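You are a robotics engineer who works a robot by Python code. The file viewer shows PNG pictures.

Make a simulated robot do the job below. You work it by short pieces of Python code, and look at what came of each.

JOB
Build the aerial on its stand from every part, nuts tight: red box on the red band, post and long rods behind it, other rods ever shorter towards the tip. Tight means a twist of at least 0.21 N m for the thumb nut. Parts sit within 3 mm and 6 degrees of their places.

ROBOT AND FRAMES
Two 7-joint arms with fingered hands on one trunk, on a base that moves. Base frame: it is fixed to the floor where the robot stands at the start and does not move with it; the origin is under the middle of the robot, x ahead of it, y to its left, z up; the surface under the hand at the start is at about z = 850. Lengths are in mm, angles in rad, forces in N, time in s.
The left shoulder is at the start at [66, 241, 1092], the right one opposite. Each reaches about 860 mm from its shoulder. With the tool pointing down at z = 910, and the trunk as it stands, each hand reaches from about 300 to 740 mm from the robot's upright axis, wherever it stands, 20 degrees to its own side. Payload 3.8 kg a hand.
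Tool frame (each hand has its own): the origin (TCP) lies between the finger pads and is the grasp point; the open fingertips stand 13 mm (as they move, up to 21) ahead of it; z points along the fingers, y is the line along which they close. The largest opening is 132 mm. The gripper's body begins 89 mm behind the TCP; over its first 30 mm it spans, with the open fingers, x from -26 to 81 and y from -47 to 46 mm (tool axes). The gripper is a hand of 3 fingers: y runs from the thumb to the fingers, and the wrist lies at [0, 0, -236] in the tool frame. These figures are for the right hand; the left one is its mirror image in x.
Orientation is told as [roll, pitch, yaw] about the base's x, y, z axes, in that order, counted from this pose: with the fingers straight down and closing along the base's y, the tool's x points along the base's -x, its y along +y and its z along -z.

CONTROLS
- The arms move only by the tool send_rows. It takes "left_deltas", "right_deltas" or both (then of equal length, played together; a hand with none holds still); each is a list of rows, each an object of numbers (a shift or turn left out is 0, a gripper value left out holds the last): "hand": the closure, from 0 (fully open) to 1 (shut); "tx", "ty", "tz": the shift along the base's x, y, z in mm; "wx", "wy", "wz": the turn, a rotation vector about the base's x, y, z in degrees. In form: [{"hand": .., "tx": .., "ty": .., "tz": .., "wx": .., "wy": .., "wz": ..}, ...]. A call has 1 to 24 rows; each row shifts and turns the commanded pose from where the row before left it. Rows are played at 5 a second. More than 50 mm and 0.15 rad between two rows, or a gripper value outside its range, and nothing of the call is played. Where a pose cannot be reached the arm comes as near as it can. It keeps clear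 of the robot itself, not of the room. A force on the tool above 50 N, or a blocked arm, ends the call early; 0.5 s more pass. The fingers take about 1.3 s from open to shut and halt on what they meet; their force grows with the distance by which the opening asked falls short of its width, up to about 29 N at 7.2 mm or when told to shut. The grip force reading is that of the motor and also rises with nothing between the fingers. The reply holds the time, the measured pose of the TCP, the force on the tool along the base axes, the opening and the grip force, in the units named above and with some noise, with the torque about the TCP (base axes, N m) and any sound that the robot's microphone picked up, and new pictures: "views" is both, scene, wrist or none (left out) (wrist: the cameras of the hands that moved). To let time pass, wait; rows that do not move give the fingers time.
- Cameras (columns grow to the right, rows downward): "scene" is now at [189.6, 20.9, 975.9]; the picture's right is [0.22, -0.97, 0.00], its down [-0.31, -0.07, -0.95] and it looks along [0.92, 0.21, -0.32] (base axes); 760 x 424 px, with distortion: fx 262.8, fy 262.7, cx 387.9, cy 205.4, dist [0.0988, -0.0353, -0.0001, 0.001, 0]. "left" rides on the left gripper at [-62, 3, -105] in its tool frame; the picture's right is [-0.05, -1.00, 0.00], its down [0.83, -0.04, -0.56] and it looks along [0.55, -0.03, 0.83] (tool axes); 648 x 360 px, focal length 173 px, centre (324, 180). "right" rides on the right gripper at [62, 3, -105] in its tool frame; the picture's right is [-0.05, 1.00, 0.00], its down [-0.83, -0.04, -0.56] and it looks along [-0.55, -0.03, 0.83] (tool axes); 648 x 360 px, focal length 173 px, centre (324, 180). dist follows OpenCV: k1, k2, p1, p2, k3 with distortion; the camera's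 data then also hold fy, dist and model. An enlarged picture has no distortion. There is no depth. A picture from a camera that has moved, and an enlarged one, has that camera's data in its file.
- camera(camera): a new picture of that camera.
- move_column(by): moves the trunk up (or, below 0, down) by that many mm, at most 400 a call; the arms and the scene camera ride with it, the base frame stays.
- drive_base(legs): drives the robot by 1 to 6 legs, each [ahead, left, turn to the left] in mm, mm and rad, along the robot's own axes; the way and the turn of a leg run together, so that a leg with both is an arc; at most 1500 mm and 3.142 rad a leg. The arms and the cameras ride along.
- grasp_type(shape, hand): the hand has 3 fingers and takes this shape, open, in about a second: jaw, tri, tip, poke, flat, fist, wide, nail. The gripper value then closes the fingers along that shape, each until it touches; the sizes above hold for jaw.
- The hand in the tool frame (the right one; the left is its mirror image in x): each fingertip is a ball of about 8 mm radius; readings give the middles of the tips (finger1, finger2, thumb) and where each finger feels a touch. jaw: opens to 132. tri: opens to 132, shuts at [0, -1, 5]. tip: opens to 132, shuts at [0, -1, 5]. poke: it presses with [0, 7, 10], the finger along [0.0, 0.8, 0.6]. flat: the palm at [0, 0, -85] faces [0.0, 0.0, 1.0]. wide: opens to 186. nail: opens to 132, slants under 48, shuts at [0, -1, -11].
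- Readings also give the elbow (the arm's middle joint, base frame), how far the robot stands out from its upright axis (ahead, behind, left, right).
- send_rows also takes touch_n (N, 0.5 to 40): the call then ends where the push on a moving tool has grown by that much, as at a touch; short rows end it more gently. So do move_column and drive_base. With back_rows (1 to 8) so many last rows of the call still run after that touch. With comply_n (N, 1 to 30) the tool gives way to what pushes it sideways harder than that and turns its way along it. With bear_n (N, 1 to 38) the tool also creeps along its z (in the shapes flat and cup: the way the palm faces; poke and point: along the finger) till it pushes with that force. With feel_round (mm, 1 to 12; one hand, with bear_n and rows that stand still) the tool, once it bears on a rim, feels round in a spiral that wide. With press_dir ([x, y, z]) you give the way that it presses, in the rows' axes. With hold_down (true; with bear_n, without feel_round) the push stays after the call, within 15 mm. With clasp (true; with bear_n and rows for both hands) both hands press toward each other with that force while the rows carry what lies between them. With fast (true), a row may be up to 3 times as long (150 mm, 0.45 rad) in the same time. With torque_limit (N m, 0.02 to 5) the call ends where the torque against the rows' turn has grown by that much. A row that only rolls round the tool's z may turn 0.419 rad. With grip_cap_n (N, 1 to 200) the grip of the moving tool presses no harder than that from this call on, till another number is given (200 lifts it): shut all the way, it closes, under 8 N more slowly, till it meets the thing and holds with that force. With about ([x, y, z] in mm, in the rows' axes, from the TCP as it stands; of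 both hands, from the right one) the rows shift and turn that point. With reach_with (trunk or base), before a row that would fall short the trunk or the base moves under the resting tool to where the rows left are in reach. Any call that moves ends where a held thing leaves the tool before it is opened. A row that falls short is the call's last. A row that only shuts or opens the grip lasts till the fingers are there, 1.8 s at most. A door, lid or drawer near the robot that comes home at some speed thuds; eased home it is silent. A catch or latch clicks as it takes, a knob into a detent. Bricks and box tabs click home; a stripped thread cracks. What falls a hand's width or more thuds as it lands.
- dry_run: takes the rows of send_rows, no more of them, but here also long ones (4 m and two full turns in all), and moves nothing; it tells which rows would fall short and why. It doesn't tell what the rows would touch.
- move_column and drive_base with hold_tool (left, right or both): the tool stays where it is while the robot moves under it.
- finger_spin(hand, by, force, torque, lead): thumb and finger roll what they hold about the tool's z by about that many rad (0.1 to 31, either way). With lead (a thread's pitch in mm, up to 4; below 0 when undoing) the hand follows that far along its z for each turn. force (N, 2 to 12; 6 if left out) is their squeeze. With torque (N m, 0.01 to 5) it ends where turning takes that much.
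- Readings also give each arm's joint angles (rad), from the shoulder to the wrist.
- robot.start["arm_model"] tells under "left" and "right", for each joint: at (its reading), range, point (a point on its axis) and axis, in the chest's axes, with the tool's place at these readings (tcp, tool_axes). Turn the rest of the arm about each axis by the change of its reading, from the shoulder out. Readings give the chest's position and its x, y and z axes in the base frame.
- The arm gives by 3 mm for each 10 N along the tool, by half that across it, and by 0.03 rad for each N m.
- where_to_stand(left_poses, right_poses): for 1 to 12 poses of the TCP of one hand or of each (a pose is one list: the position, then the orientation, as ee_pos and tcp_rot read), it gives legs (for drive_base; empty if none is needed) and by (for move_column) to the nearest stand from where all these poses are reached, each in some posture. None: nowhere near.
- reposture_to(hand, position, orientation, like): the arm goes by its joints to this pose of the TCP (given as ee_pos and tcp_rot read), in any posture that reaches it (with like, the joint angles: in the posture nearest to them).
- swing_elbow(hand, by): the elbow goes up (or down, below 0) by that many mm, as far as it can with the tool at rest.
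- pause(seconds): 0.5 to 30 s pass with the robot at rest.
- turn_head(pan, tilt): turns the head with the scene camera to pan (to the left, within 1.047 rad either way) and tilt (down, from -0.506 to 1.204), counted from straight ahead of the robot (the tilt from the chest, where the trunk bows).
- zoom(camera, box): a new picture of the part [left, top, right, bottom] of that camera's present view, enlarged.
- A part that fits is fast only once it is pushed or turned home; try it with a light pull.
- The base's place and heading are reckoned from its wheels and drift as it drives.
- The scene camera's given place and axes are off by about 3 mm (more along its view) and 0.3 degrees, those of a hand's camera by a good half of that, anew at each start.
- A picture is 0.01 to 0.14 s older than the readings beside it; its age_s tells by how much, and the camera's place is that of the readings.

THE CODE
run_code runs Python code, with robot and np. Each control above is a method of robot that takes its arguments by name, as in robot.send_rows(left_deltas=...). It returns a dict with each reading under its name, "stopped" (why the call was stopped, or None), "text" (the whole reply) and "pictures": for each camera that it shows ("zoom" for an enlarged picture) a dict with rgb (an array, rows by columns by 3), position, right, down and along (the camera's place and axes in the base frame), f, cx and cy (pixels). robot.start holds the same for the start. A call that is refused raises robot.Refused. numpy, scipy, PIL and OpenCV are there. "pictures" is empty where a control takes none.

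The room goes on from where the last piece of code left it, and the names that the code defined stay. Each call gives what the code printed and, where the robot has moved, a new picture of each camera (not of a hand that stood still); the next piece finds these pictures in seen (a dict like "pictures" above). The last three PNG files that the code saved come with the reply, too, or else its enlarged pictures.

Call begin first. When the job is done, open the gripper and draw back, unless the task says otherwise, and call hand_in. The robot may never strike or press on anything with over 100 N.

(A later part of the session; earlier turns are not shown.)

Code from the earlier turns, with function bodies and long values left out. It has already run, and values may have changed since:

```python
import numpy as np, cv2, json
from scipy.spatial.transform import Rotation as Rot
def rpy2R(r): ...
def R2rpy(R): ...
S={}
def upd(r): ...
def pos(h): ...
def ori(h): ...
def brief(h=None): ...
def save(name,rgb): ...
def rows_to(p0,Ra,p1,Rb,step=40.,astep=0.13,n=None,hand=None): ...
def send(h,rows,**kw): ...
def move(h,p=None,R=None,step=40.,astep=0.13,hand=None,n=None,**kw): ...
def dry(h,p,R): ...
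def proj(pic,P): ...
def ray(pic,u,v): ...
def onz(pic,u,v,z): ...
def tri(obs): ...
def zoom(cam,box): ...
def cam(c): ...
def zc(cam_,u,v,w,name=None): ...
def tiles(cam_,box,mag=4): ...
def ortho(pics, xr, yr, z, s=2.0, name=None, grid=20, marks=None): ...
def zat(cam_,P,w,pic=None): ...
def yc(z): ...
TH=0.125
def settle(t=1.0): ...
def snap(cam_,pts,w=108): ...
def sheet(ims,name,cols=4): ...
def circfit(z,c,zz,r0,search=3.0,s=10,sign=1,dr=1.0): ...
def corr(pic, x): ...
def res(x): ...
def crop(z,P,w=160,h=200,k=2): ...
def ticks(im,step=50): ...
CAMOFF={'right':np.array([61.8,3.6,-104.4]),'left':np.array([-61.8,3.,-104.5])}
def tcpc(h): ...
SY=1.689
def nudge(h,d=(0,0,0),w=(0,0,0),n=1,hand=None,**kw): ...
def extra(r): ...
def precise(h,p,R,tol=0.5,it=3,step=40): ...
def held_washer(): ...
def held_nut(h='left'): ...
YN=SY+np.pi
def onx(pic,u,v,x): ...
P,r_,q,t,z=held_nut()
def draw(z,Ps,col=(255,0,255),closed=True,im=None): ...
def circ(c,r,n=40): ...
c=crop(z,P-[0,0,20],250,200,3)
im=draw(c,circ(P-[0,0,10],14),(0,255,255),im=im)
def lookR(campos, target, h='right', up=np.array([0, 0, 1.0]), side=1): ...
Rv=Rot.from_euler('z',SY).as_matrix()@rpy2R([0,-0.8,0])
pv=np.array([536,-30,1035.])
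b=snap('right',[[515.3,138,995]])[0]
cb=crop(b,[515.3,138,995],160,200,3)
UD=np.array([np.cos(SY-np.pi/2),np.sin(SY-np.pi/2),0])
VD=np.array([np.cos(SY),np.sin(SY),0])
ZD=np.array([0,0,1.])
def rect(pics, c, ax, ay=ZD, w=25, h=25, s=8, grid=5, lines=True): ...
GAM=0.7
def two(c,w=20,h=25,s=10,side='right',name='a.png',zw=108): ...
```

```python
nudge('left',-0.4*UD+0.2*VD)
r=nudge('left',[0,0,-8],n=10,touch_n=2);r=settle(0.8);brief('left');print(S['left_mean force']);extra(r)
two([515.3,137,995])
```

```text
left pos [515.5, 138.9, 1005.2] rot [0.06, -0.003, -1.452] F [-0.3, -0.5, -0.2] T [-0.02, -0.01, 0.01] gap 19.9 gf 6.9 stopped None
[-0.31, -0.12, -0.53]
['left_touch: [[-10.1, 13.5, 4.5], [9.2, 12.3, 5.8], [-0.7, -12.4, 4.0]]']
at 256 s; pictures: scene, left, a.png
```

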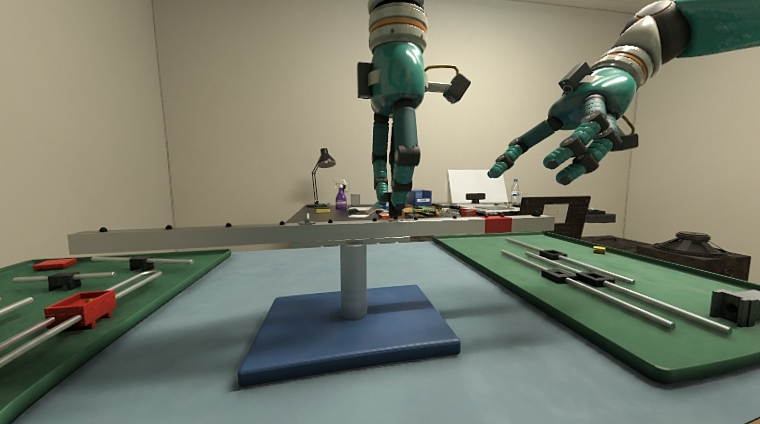

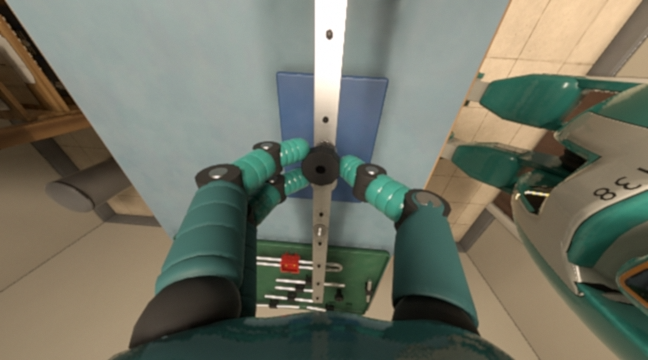

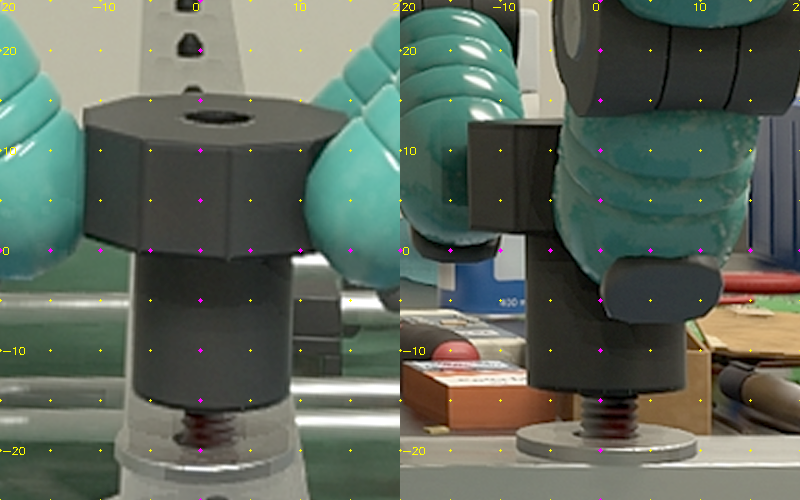

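```python
r=nudge('left',[0,0,-6],n=12,touch_n=2);r=settle(0.8);brief('left');print(S['left_mean force']);extra(r)
two([515.3,137,995])
```

```text
STOPPED: stopped in row 9 (left hand): the force on the tool changed by as much as was asked; the commanded pose now lies on the row's line, as far along as the tool got
left pos [514.5, 139.6, 1002.8] rot [0.06, -0.003, -1.452] F [0.6, -2.4, 0.2] T [-0.02, -0.01, 0.01] gap 18.9 gf 10.3 stopped None
[0.34, -1.89, 0.25]
['left_touch: [[-10.4, 12.5, 5.1], [9.4, 11.2, 5.2], [-1.5, -11.3, 4.6]]']
at 259 s; pictures: scene, a.png
```

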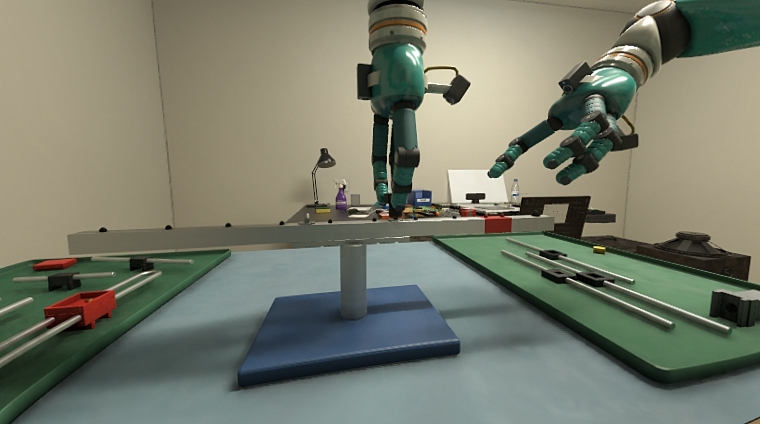

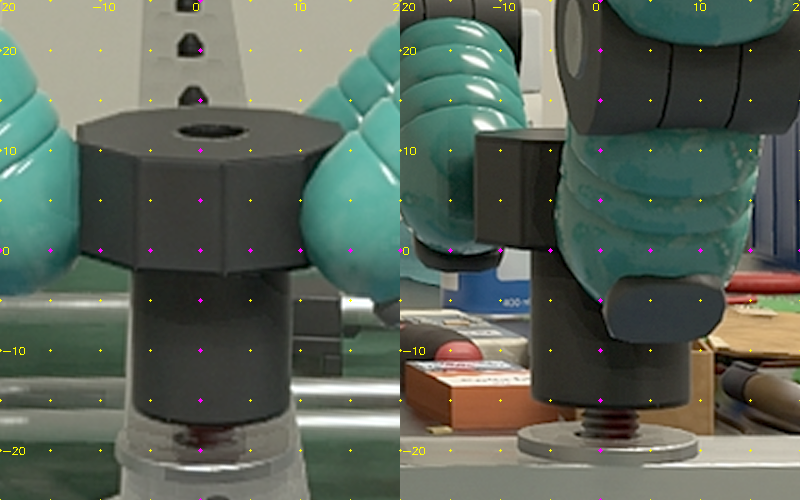

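```python
send('left',[{'hand':0.74}]);settle(0.5)
nudge('left',[0,0,0],0.06*VD,n=2);settle(0.8)
def nut_centre(zt,guess):
    z=snap('left',[[*guess[:2],zt]])[0];P,r_,q=circfit(z,guess,zt,3.3,search=4,sign=1);return P,r_,q,z
P,r_,q,z=nut_centre(1004.5,[515.3,138]);t=tcpc('left');print(P,r_,q,t,ori('left').T@(P-t))
d=P-ori('left')@np.array([0,2.5,0])-t;d[2]=1003.3-t[2];print(d)
nudge('left',d);settle(0.8);brief('left')
r=upd(robot.finger_spin(hand='left',by=6.3,force=6,torque=0.1,lead=1.0));print(r['text'])
two([515.3,137,995])
```

```text
[ 514.6  138.7 1004.5] 3.468180156755217 2.1941442581259674 [ 512.89  138.48 1004.92] [0.03 1.72 0.43]
[-0.78 -0.07 -1.62]
left pos [513.2, 139.2, 1002.2] rot [0.002, -0.006, -1.454] F [-0.2, 0.6, 0.2] T [-0.02, -0.03, 0.0] gap 32.8 gf 0.1 stopped None
time_s: 298.7
left_ee_pos: [517.6, 139.8, 1001.2]
left_tcp_rot: [0.004, 0.004, 1.697]
left_contact_force: [0.1, 1.0, 0.3]
left_mean force: [0.47, 0.11, 0.63]
left_ft_torque: [0.04, -0.01, 0.04]
left_finger_gap: 25.6
left_finger_force: 0.0
left_shape: tip
left_fingertips: [[-11.9, 22.0, 5.2], [12.4, 22.3, 5.7], [0.2, -22.7, 5.0]]
left_joint angles: [1.906, 0.302, -0.871, 1.26, 1.396, -1.953, -1.824]
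left_elbow: [389.4, 387.3, 1132.3]
right_ee_pos: [537.5, -26.0, 1035.2]
right_tcp_rot: [-0.001, -0.8, 1.688]
right_contact_force: [-0.1, 0.3, 0.2]
right_mean force: [0.14, 0.04, 0.17]
right_ft_torque: [0.01, 0.01, 0.0]
right_finger_gap: 90.2
right_finger_force: 0.0
right_shape: jaw
right_fingertips: [[12.2, 53.2, 3.8], [-12.9, 53.8, 5.2], [0.3, -55.0, 4.1]]
right_joint angles: [1.539, 1.611, -1.044, 1.665, 2.48, -1.281, -2.779]
right_elbow: [292.5, -332.9, 1179.7]
trunk travel left (down, up): [-420.0, 61.0]
robot x, y, heading: [23.1, 162.7, 0.123]
stands out: [564.0, 280.0, 307.0, 594.0]
chest position: [48.1, 165.9, 1123.0]
chest axes: [[0.927, 0.1149, -0.357], [-0.123, 0.9924, 0.0], [0.3543, 0.0439, 0.9341]]
head pan, tilt: [-0.201, 0.099]
fingers rolled: 6.301
strokes: 6
at 299 s; pictures: scene, left, a.png
```

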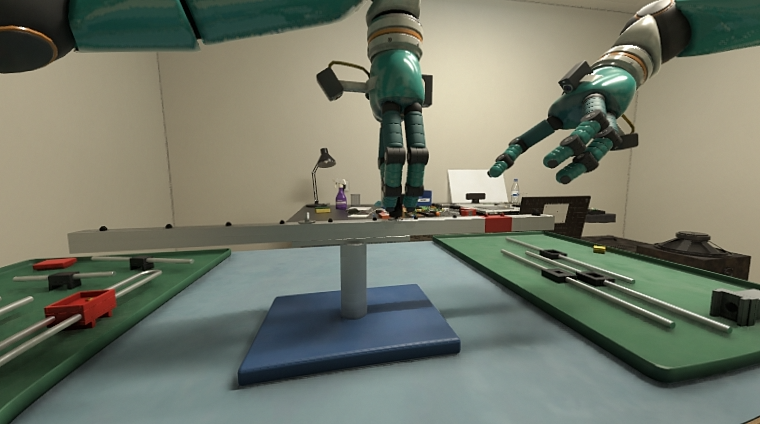

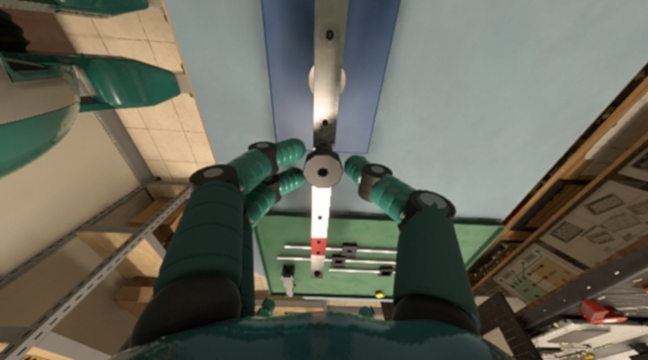

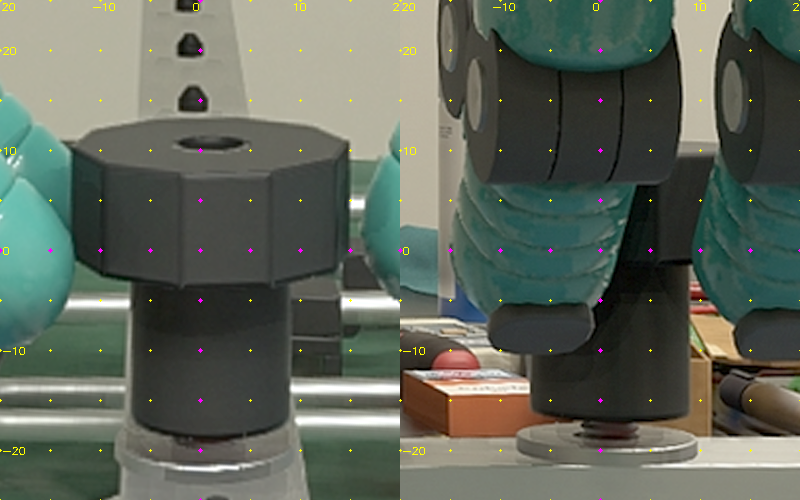

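```python
def spin(by,force,torque):
    r=upd(robot.finger_spin(hand='left',by=by,force=force,torque=torque,lead=1.0))
    ls=r['text'].split('\n');print([l for l in ls if not l.startswith(('left_','right_','trunk','robot','stands','chest','head'))]);brief('left');print(S['left_joint angles']);return r
r=spin(18,8,0.12)
two([515.3,137,995])
```

```text
['time_s: 373.0', 'fingers rolled: 17.453', 'strokes: 8', 'stopped: the twist at the wrist rose to the torque asked for']
left pos [516.8, 138.1, 997.2] rot [0.003, 0.0, -2.985] F [0.6, 0.3, -0.4] T [0.03, -0.05, 0.0] gap 30.2 gf 0.1 stopped the twist at the wrist rose to the torque asked for
[1.857, 0.262, -0.792, 1.269, 1.304, -2.009, -0.234]
at 373 s; pictures: scene, left, a.png
```

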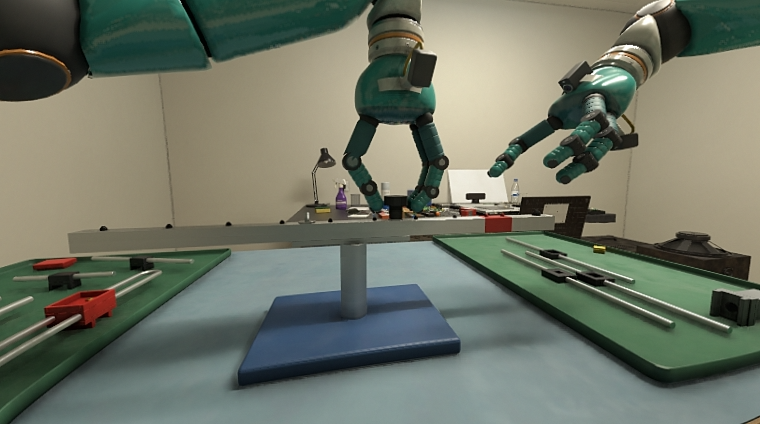

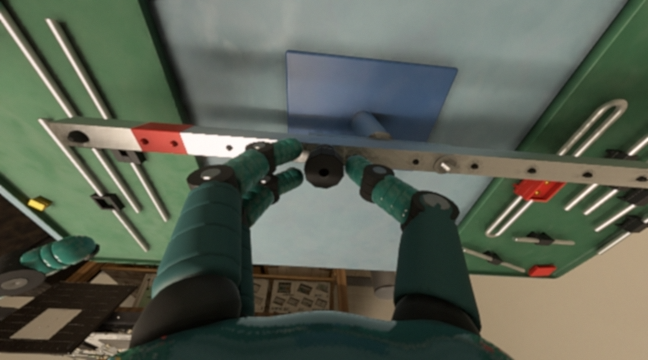

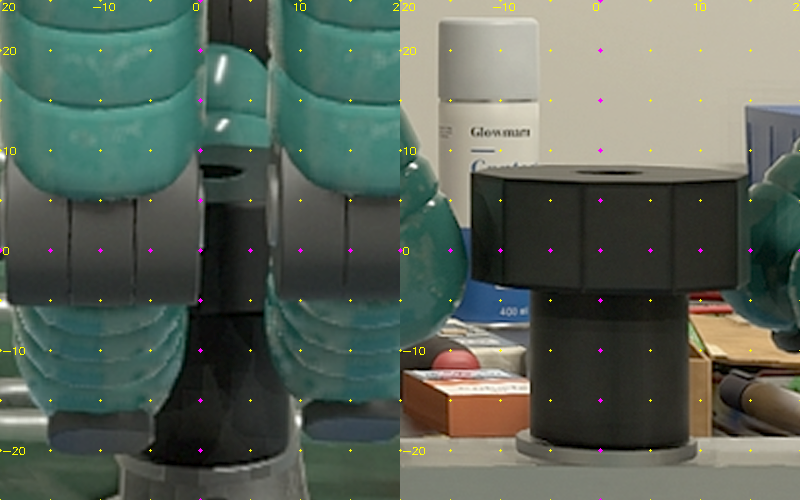

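```python
def tz_mean(h,n=6):
    T=[];F=[]
    for i in range(n):
        r=upd(robot.pause(seconds=0.5));T.append(r[h+'_ft_torque']);F.append(r[h+'_mean force'])
    return np.mean(T,0).round(3),np.mean(F,0).round(2)
send('left',[{'hand':0.72}]);settle(0.5)
P,r_,q,z=nut_centre(1000.8,[515,138]);t=tcpc('left');print(P,r_,q,t,ori('left').T@(P-t))
d=P-ori('left')@np.array([0,2.5,0])-t;d[2]=1000.2-t[2];print(d)
nudge('left',d);settle(0.8)
r=send('left',[{'hand':1.0}],grip_cap_n=200);r=settle(0.5);brief('left');extra(r)
print(tz_mean('left',3))
ab=(ori('left')@np.array([0,2.5,0])).tolist()
for k in range(12):
    r=nudge('left',w=[0,0,-np.radians(3)],n=3,about=ab,torque_limit=0.2)
    T,F=tz_mean('left',3);print(k,S['left_tcp_rot'],T,F)
    if abs(T[2])>0.17: break
```

```text
[ 515.73  137.48 1000.8 ] 3.441774341483614 1.900623681731489 [515.96 137.7  996.99] [-0.26  0.19 -3.81]
[-0.62  2.25  3.21]
left pos [516.3, 141.2, 999.6] rot [0.003, 0.0, -2.983] F [0.0, -0.2, -0.5] T [-0.04, 0.03, 0.03] gap 20.0 gf 29.0 stopped None
['left_touch: [[-7.9, 13.4, 4.1], [7.7, 12.8, 3.4], [1.0, -10.3, 2.9]]']
(array([-0.05,  0.01,  0.08]), array([-0.92,  0.04,  0.03]))
0 [0.005, 0.002, -3.031] [-0.03  0.    0.15] [-0.52 -0.18 -0.28]
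1 [0.005, 0.0, -3.084] [-0.04 -0.01  0.17] [ 0.07  2.44 -0.01]
2 [0.005, 0.0, -3.137] [-0.02 -0.    0.18] [ 2.12  2.1  -0.16]
at 387 s; pictures: scene, left, 622_zoom.png
```

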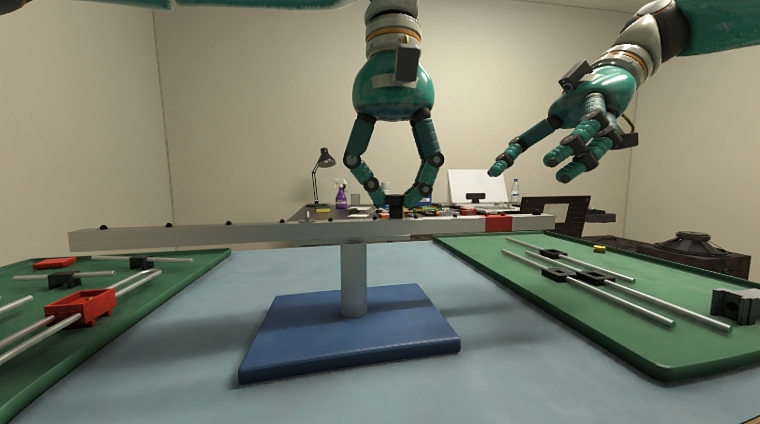

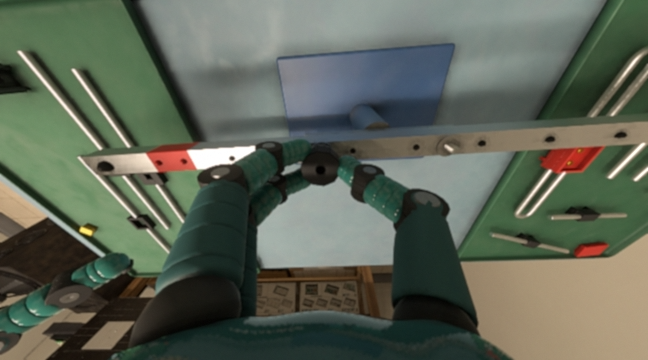

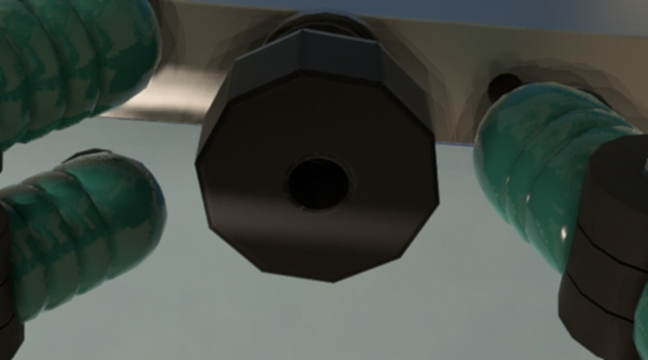

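```python
def tighten(target=0.30,maxk=16):
    for k in range(maxk):
        ab=(ori('left')@np.array([0,2.5,0])).tolist()
        r=nudge('left',w=[0,0,-np.radians(3)],n=3,about=ab,torque_limit=0.2);extra(r) if 'sound' in r['text'] else None
        T,F=tz_mean('left',3);print(k,S['left_tcp_rot'],T,F)
        if T[2]>=target: break
tighten()
print(tz_mean('left',6))
```

```text
0 [0.002, 0.001, 3.099] [-0.05 -0.02  0.19] [ 2.17 -0.63  0.34]
1 [0.003, 0.0, 3.046] [-0.04 -0.01  0.18] [ 2.9  -0.43  0.39]
2 [0.007, 0.0, 2.991] [-0.02  0.    0.22] [ 2.15 -0.29 -2.48]
3 [0.0, -0.003, 2.94] [-0.03  0.    0.22] [ 2.15 -1.01 -3.12]
4 [0.004, 0.001, 2.888] [-0.03  0.02  0.22] [-0.79  0.13 -2.79]
5 [0.005, 0.001, 2.834] [-0.03 -0.02  0.22] [-0.19  0.1  -0.73]
6 [0.0, 0.0, 2.784] [-0.02  0.    0.25] [ 2.44 -1.13 -3.08]
7 [0.003, -0.002, 2.732] [-0.06  0.01  0.23] [-1.    0.09 -3.28]
8 [0.006, -0.002, 2.684] [-0.01 -0.01  0.24] [-1.13 -0.12 -3.61]
9 [0.005, 0.003, 2.632] [-0.02  0.01  0.26] [-0.18 -0.03 -0.06]
10 [0.005, -0.001, 2.571] [-0.04  0.01  0.25] [-0.45 -0.35 -0.56]
11 [0.007, 0.0, 2.524] [-0.05  0.01  0.28] [ 2.24 -0.46  0.24]
12 [0.007, 0.004, 2.474] [-0.04  0.03  0.28] [-0.89 -2.37 -2.45]
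13 [0.005, 0.0, 2.418] [-0.04  0.01  0.28] [-0.69 -2.39 -3.21]
14 [0.004, 0.001, 2.368] [-0.02  0.01  0.31] [-1.36  0.06 -3.41]
(array([-0.02,  0.01,  0.29]), array([-1.36,  0.04, -3.36]))
at 426 s; pictures: scene, left
```

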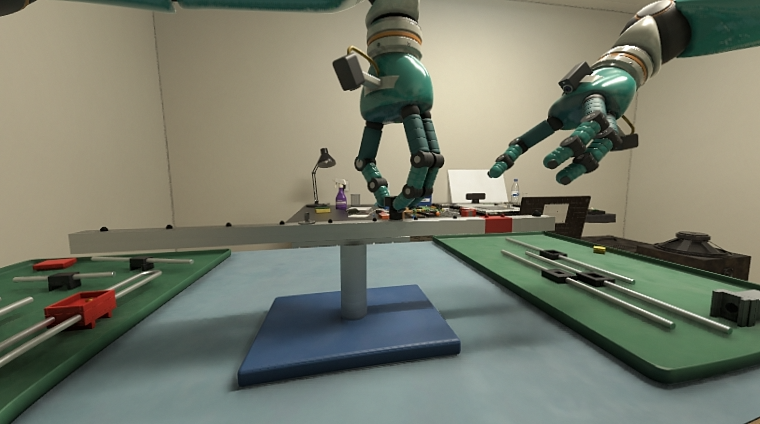

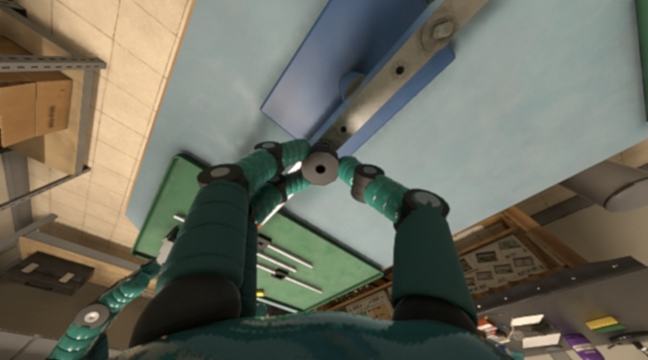

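```python
send('left',[{'hand':0.68}]);settle(0.5)
nudge('left',[0,0,55],n=4);print(tz_mean('left',5))
N2=np.array([395,632.])
move('left',[440,400,1060],[0,0,TH+np.pi],step=35)
move('left',[*N2,1040],[0,0,TH+np.pi],step=35)
precise('left',[*N2,925],[0,0,TH+np.pi],it=1,step=25)
P,r_,q,z=nut_centre(880,N2);print(P,r_,q)
ortho(tiles('left',[200,40,450,220],3),(330,470),(560,720),875,5,'a.png');
```

```text
(array([0.01, 0.  , 0.  ]), array([-0.08, -0.01, -0.01]))
[393.92 632.37 880.  ] 3.43264650265082 2.1307245161819597
at 439 s; pictures: scene, left, a.png
```

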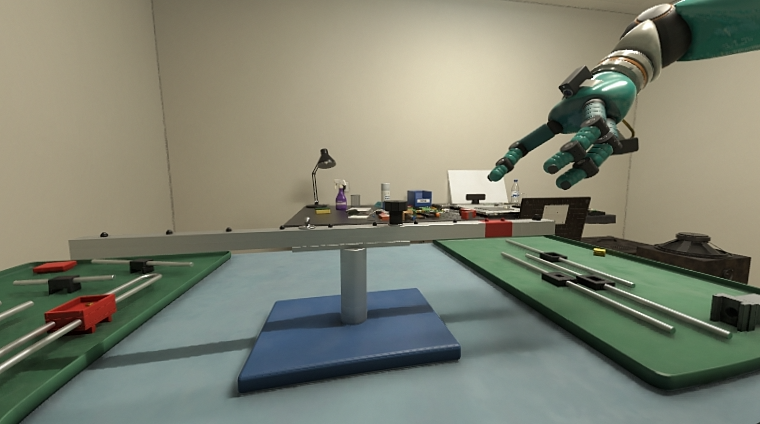

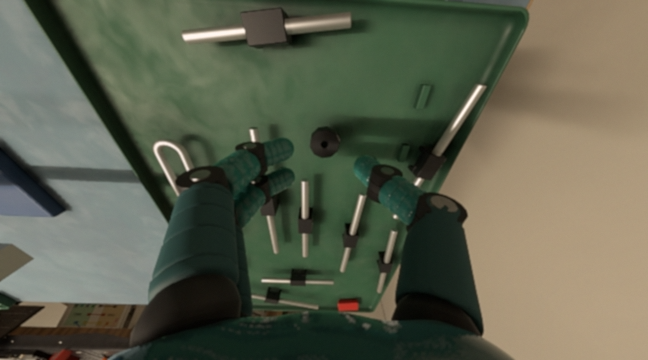

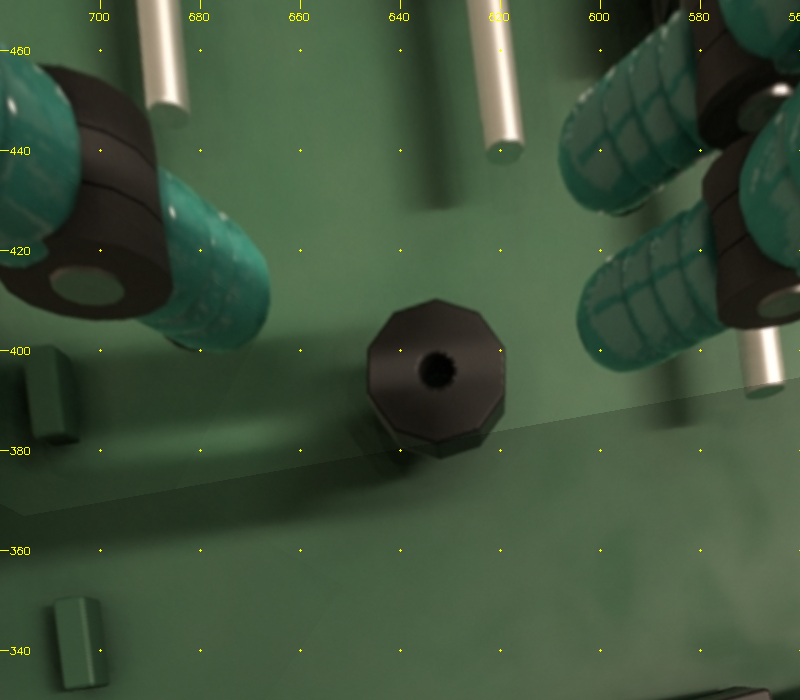

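```python
N2=P[:2];yw=np.pi+0.03
tg=np.r_[N2,905]-rpy2R([0,0,yw])@np.array([0,1.5,0])
precise('left',tg,[0,0,yw],it=1,step=15)
P,r_,q,z=nut_centre(880,N2);print(P,r_,q)
t=tcpc('left');d=P-ori('left')@np.array([0,1.5,0])-t
nudge('left',[d[0],d[1],0]);r=nudge('left',[0,0,879.5-t[2]],n=8,touch_n=2);settle(0.7);brief('left')
P,r_,q,z=nut_centre(880,N2);t=tcpc('left');print(P,t,ori('left').T@(P-t))
r=send('left',[{'hand':1.0}],grip_cap_n=10);r=settle(0.5);brief('left');extra(r);print(S['left_fingertips'])
nudge('left',[0,0,40],n=5);r=settle(0.7);brief('left');extra(r)
P,r_,q,t,z=held_nut();print(P,r_,q,ori('left').T@(P-t));NOFF=ori('left').T@(P-t)
save('a.png',z['rgb'])
```

```text
[395.68 633.52 880.  ] 3.419540118641912 1.946886351762703
left pos [396.2, 634.2, 878.1] rot [-0.001, 0.0, -3.111] F [0.5, -0.7, -0.5] T [0.01, 0.01, 0.0] gap 41.7 gf 0.0 stopped None
[395.82 633.33 880.  ] [396.16 634.   877.2 ] [-0.36  0.65 -2.8 ]
left pos [396.2, 634.2, 878.1] rot [-0.001, 0.0, -3.111] F [-0.9, 0.0, -0.3] T [0.0, -0.02, 0.01] gap 20.9 gf 9.4 stopped None
['left_touch: [[-9.0, 13.8, 4.9], [8.7, 13.4, 3.5], [1.8, -10.9, 4.0]]']
[[-11.5, 18.4, 5.4], [12.5, 20.0, 4.8], [-0.1, -16.3, 4.2]]
left pos [395.2, 634.9, 916.8] rot [-0.001, 0.002, -3.111] F [-0.9, 0.4, -0.8] T [-0.03, -0.01, 0.0] gap 20.9 gf 9.9 stopped None
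['left_touch: [[-9.6, 12.3, 4.9], [9.4, 14.6, 3.7], [2.0, -10.9, 4.0]]']
[398.85 631.68 917.63] 3.4953897048354827 2.4666358158230475 [ 2.27  3.5  -0.3 ]
at 449 s; pictures: scene, left, a.png
```

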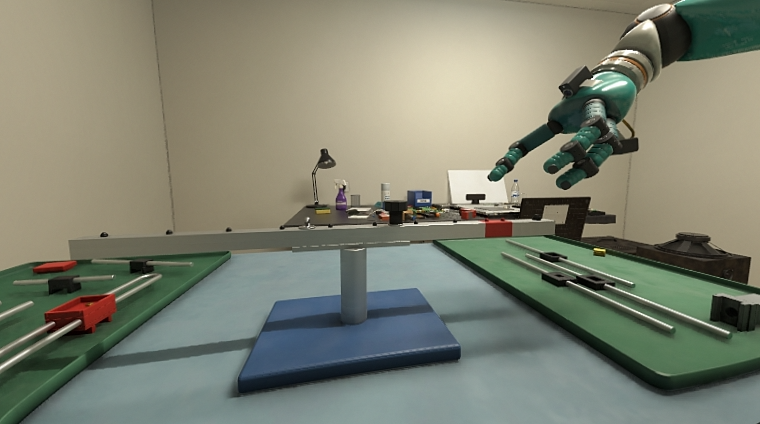

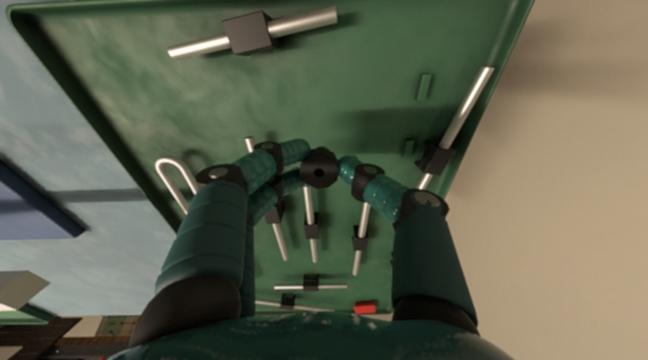

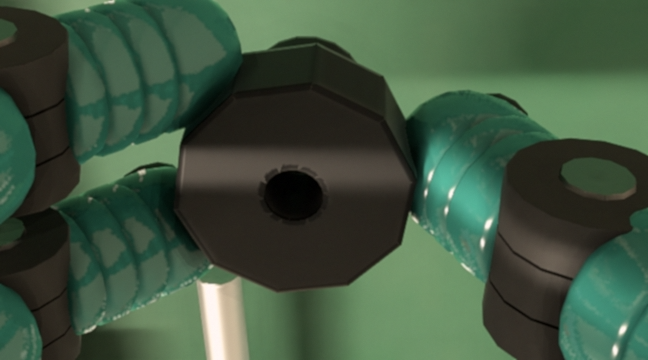

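```python
NOFF=np.array([0.8,3.3,-2.8])
move('left',[395,620,1070],[0,0,yw],step=25)
move('left',[470,380,1070],[0,0,4.0],step=30)
tg=np.array([504,237.5,1025])-rpy2R([0,0,YN])@NOFF
move('left',tg+[0,0,35],[0,0,YN],step=30)
move('right',pv+[-5,40,45],Rv,step=20)
upd(robot.turn_head(pan=0.1,tilt=0.1))
precise('left',tg,[0,0,YN],it=1,step=15);brief('left')
two([504,237,1002],h=30,s=9)
```

```text
left pos [502.3, 236.2, 1021.0] rot [-0.005, -0.004, -1.453] F [0.4, 0.2, -0.4] T [0.0, 0.02, 0.01] gap 19.2 gf 9.7 stopped None
at 462 s; pictures: scene, right, left, a.png
```

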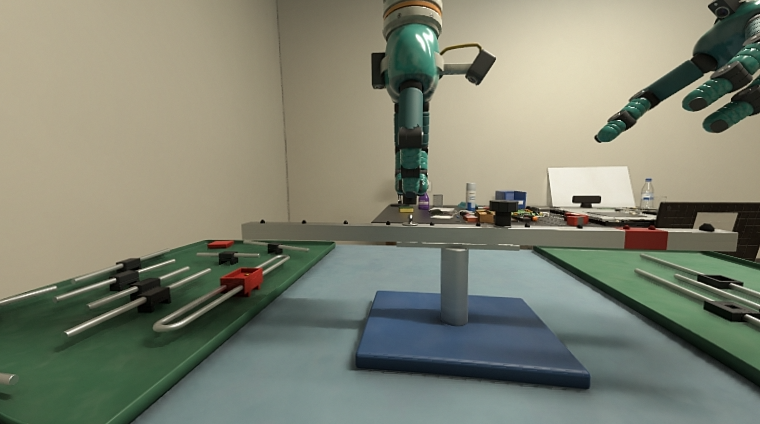

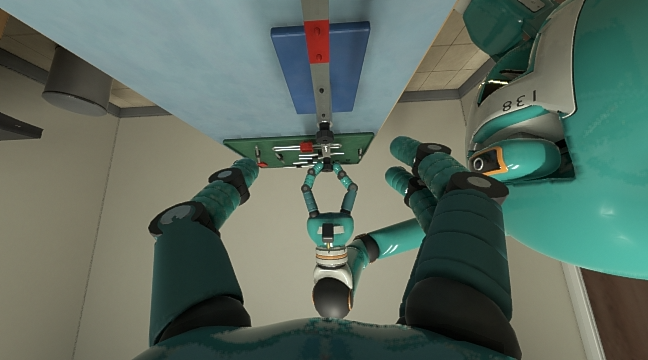

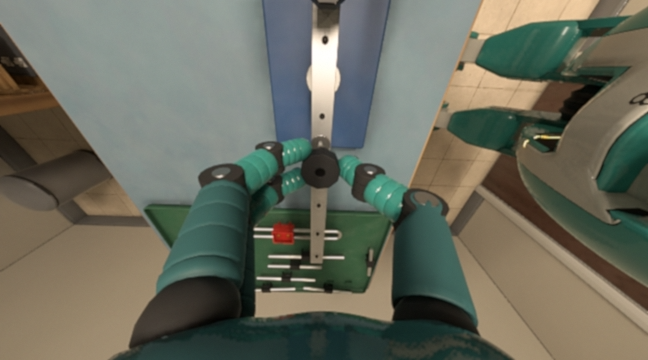

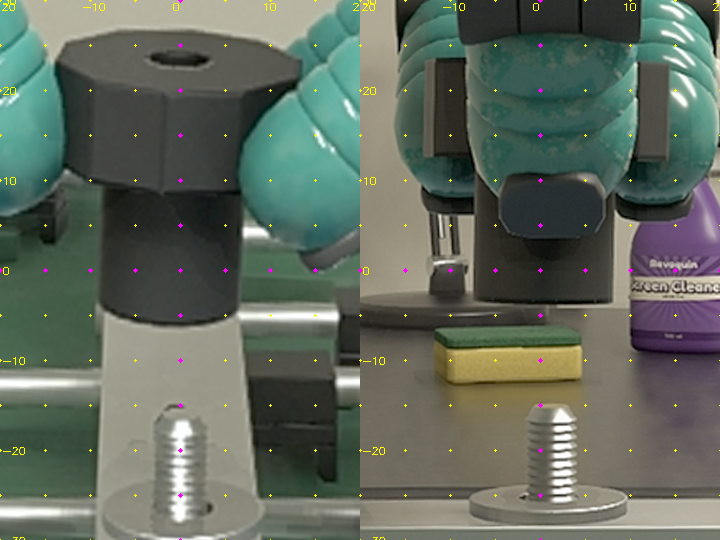

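```python
nudge('left',0.2*UD-0.4*VD+[0,0,-9],-0.038*VD-0.02*UD,n=4);settle(1)
two([504,237,997],h=25,s=9)
```

```text
at 465 s; pictures: scene, left, a.png
```

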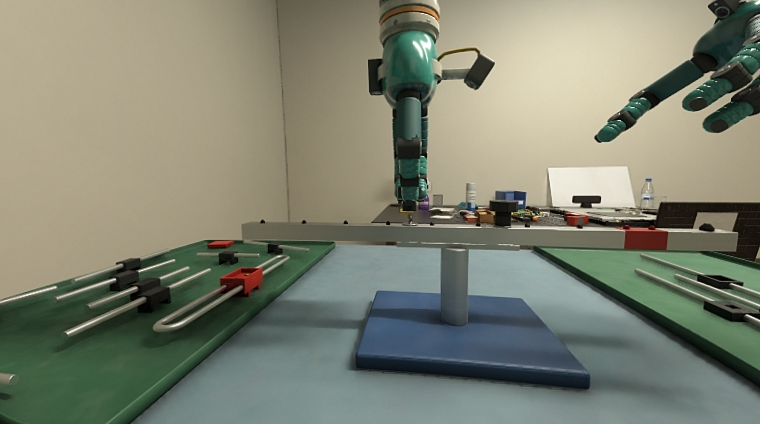

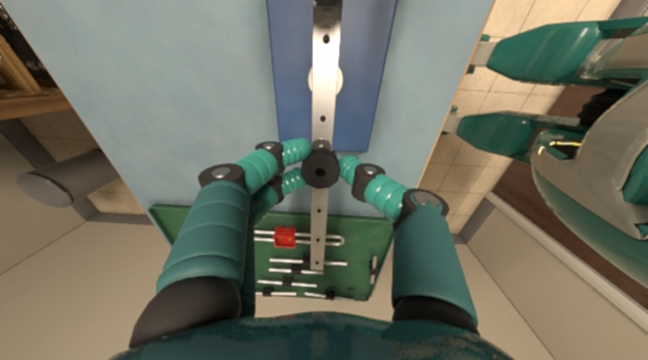

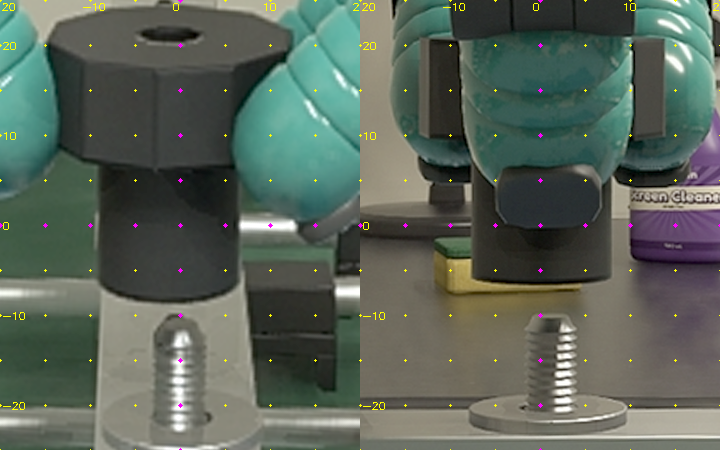

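```python
nudge('left',1.2*UD-1.0*VD+[0,0,-1.5],n=1);settle(1)
two([504,237,992],h=18,s=9)
```

```text
at 466 s; pictures: scene, a.png
```

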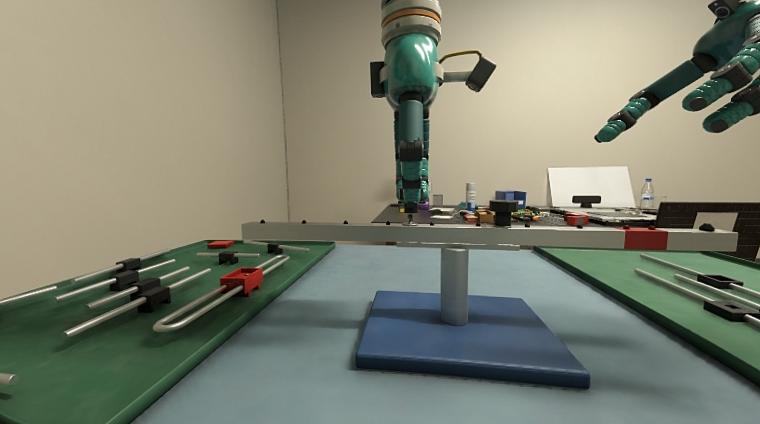

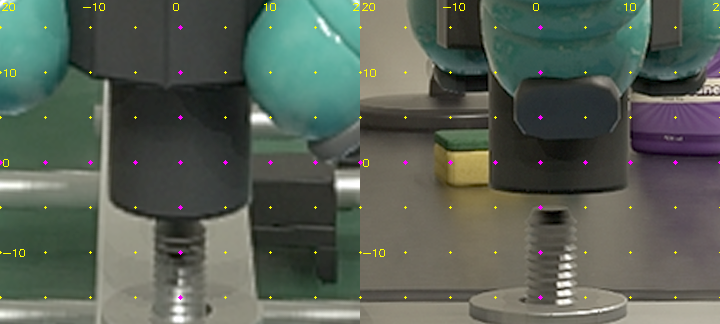

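```python
nudge('left',0.4*VD)
r=nudge('left',[0,0,-12],n=20,touch_n=2);r=settle(0.8);brief('left');print(S['left_mean force']);extra(r)
two([504,237,992],h=22,s=9)
```

```text
STOPPED: stopped in row 16 (left hand): the force on the tool changed by as much as was asked; the commanded pose now lies on the row's line, as far along as the tool got
left pos [503.1, 236.2, 1002.1] rot [0.031, -0.019, -1.454] F [-3.5, -0.1, -0.2] T [0.0, 0.06, 0.03] gap 19.1 gf 10.3 stopped None
[-2.41, -0.95, -0.73]
['left_touch: [[-8.2, 11.1, 5.5], [10.1, 13.3, 3.8], [1.5, -11.4, 4.5]]']
at 471 s; pictures: scene, left, a.png
```

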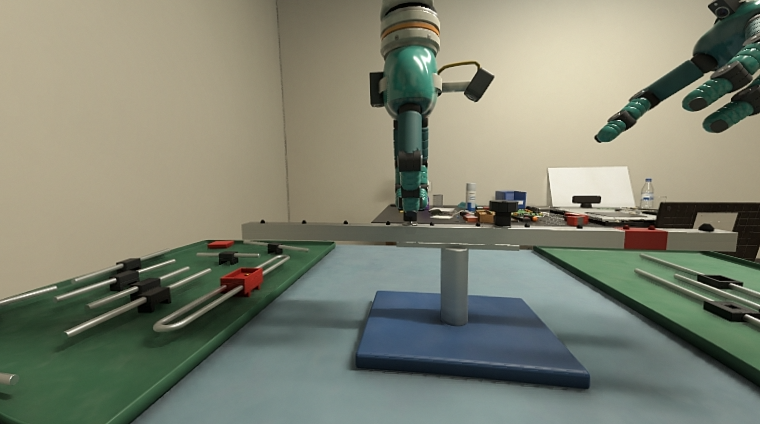

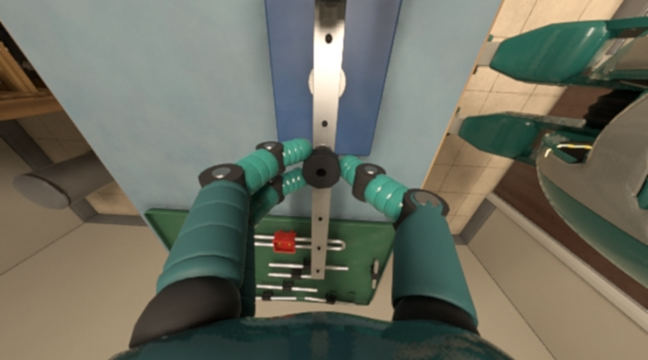

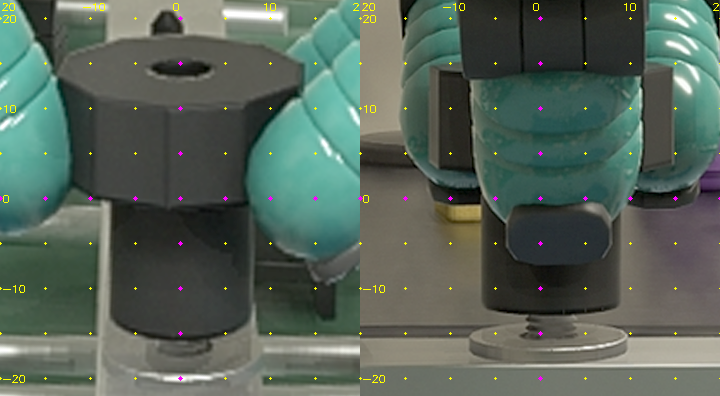

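```python
send('left',[{'hand':0.74}]);settle(0.5)
nudge('left',[0,0,1],Rot.from_matrix(rpy2R([0,0,YN])@ori('left').T).as_rotvec(),n=2);settle(0.8)
P,r_,q,z=nut_centre(1004.5,[504,237]);t=tcpc('left');print(P,r_,q,t,ori('left').T@(P-t))
d=P-ori('left')@np.array([0,2.5,0])-t;d[2]=1004.5-t[2];print(d)
nudge('left',d);settle(0.8);brief('left')
r=spin(28,8,0.12)
two([504,237,992],h=22,s=9)
```

```text
[ 503.48  238.33 1004.5 ] 3.434788437554809 2.0742742066451476 [ 502.61  236.77 1004.63] [1.45 1.05 0.13]
[-1.61  1.27 -0.13]
left pos [503.2, 237.3, 1004.6] rot [0.001, -0.001, -1.452] F [-0.3, -0.7, -0.5] T [0.01, 0.03, -0.03] gap 34.3 gf 0.0 stopped None
['time_s: 536.5', 'fingers rolled: 19.548', 'strokes: 7']
left pos [505.8, 238.3, 999.9] rot [0.0, 0.0, 0.993] F [-0.1, 0.0, -0.2] T [0.0, -0.02, 0.0] gap 28.1 gf 0.1 stopped None
[1.777, 0.569, -0.843, 1.546, 1.477, -1.977, -2.531]
at 537 s; pictures: scene, left, a.png
```

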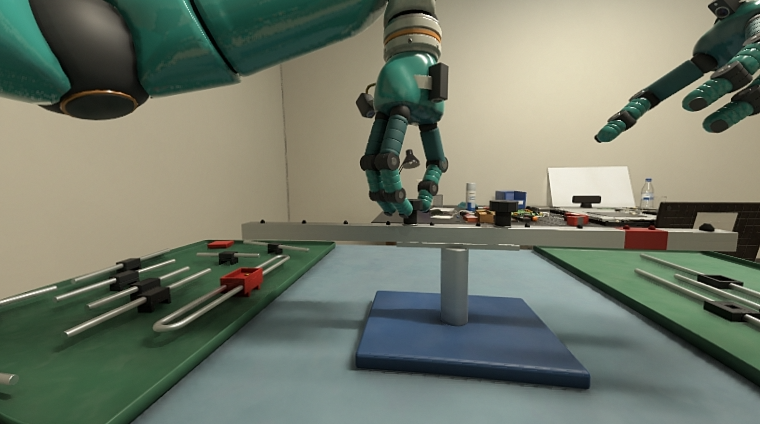

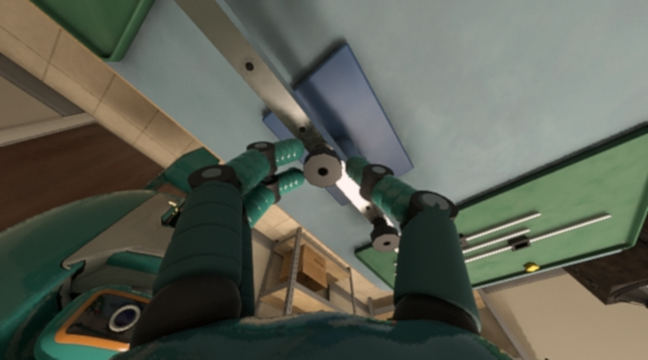

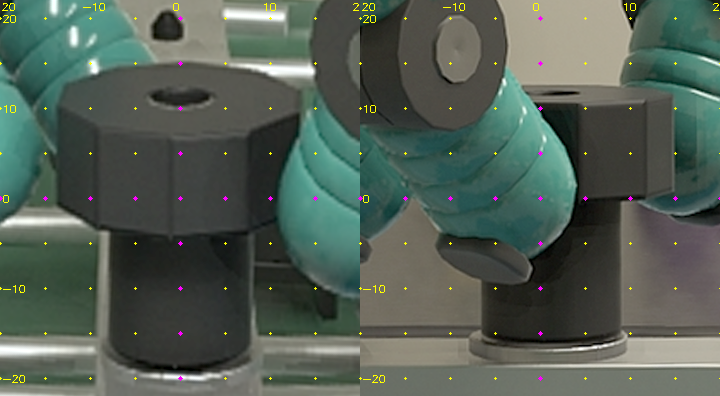

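```python
r=spin(9,8,0.12)
```

```text
['time_s: 570.9', 'fingers rolled: 5.55', 'strokes: 4', 'stopped: the twist at the wrist rose to the torque asked for']
left pos [506.8, 237.4, 998.0] rot [-0.001, -0.006, 2.579] F [0.4, -0.1, -0.6] T [0.01, -0.02, -0.04] gap 26.0 gf 0.0 stopped the twist at the wrist rose to the torque asked for
[1.759, 0.548, -0.817, 1.538, 1.447, -2.007, -0.949]
at 571 s; pictures: scene, left
```

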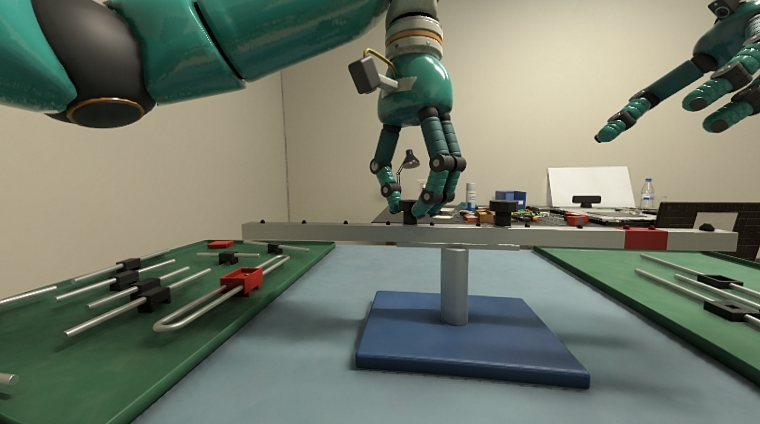

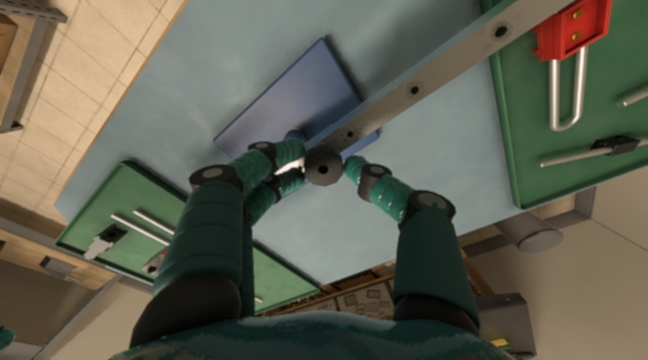

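```python
send('left',[{'hand':0.70}]);settle(0.5)
nudge('left',[0,0,2],[0,0,0.628],n=6);settle(0.8)
P,r_,q,z=nut_centre(1000.8,[504,237.5]);t=tcpc('left');print(P,r_,q,t,ori('left').T@(P-t))
d=P-ori('left')@np.array([0,2.5,0])-t;d[2]=1000.2-t[2];print(d)
nudge('left',d);settle(0.8)
r=send('left',[{'hand':1.0}],grip_cap_n=200);r=settle(0.5);brief('left');extra(r)
print(tz_mean('left',3))
tighten(0.30,26)
print(tz_mean('left',6))
```

```text
[ 503.37  237.82 1000.8 ] 3.433545737444022 1.8735734081215456 [ 505.03  236.6  1000.08] [-1.57 -1.33 -0.72]
[-1.82  3.72  0.12]
left pos [504.7, 241.4, 999.8] rot [0.0, -0.002, -3.073] F [1.0, -0.1, 0.2] T [-0.05, 0.0, 0.01] gap 17.7 gf 29.3 stopped None
['left_touch: [[-8.3, 14.4, 4.9], [8.1, 15.2, 4.4], [0.4, -8.5, 3.9]]']
(array([-0.03,  0.  ,  0.02]), array([-0.18,  0.33, -0.1 ]))
0 [0.002, -0.004, -3.12] [-0.02 -0.01  0.14] [-0.71  0.4  -0.16]
1 [-0.002, -0.008, 3.108] [-0.05  0.01  0.16] [-1.22  2.36 -0.09]
2 [-0.001, -0.008, 3.06] [-0.   -0.    0.17] [2.3  0.72 0.08]
3 [0.002, -0.007, 3.005] [-0.    0.    0.17] [-0.09  0.22  0.13]
4 [0.001, -0.006, 2.956] [-0.02 -0.02  0.2 ] [2.76 0.11 0.08]
5 [-0.002, -0.004, 2.903] [-0.01 -0.01  0.21] [ 2.69 -0.36  0.11]
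6 [-0.001, -0.005, 2.851] [ 0.01 -0.03  0.23] [ 2.88 -0.36  0.06]
7 [-0.003, -0.004, 2.797] [ 0.01 -0.01  0.22] [ 2.63 -0.09 -0.05]
8 [-0.003, -0.003, 2.744] [ 0.01 -0.    0.21] [-0.11 -0.01  0.2 ]
9 [-0.002, -0.006, 2.694] [ 0.03 -0.04  0.25] [ 2.72  0.07 -0.07]
10 [-0.003, -0.008, 2.642] [ 0.02 -0.03  0.26] [2.69 0.07 0.18]
11 [-0.003, -0.007, 2.591] [-0.   -0.01  0.25] [2.49 0.3  0.06]
12 [-0.006, -0.006, 2.538] [-0.   -0.04  0.29] [ 2.79  0.31 -0.04]
13 [-0.009, -0.005, 2.483] [-0.01 -0.03  0.27] [2.85 0.11 0.24]
14 [-0.003, -0.007, 2.436] [-0.01 -0.03  0.26] [ 2.67  0.01 -0.01]
15 [-0.003, -0.005, 2.38] [ 0.   -0.02  0.27] [2.65 0.18 0.03]
16 [-0.005, -0.004, 2.331] [-0.01 -0.02  0.28] [2.66 0.13 0.2 ]
17 [-0.004, -0.002, 2.274] [-0.   -0.03  0.29] [ 2.5  -0.   -0.13]
18 [-0.005, -0.007, 2.222] [-0.01 -0.02  0.3 ] [2.33 1.67 0.1 ]
(array([0.01, 0.  , 0.28]), array([ 2.26,  2.02, -0.23]))
at 628 s; pictures: scene, left, 814_zoom.png
```

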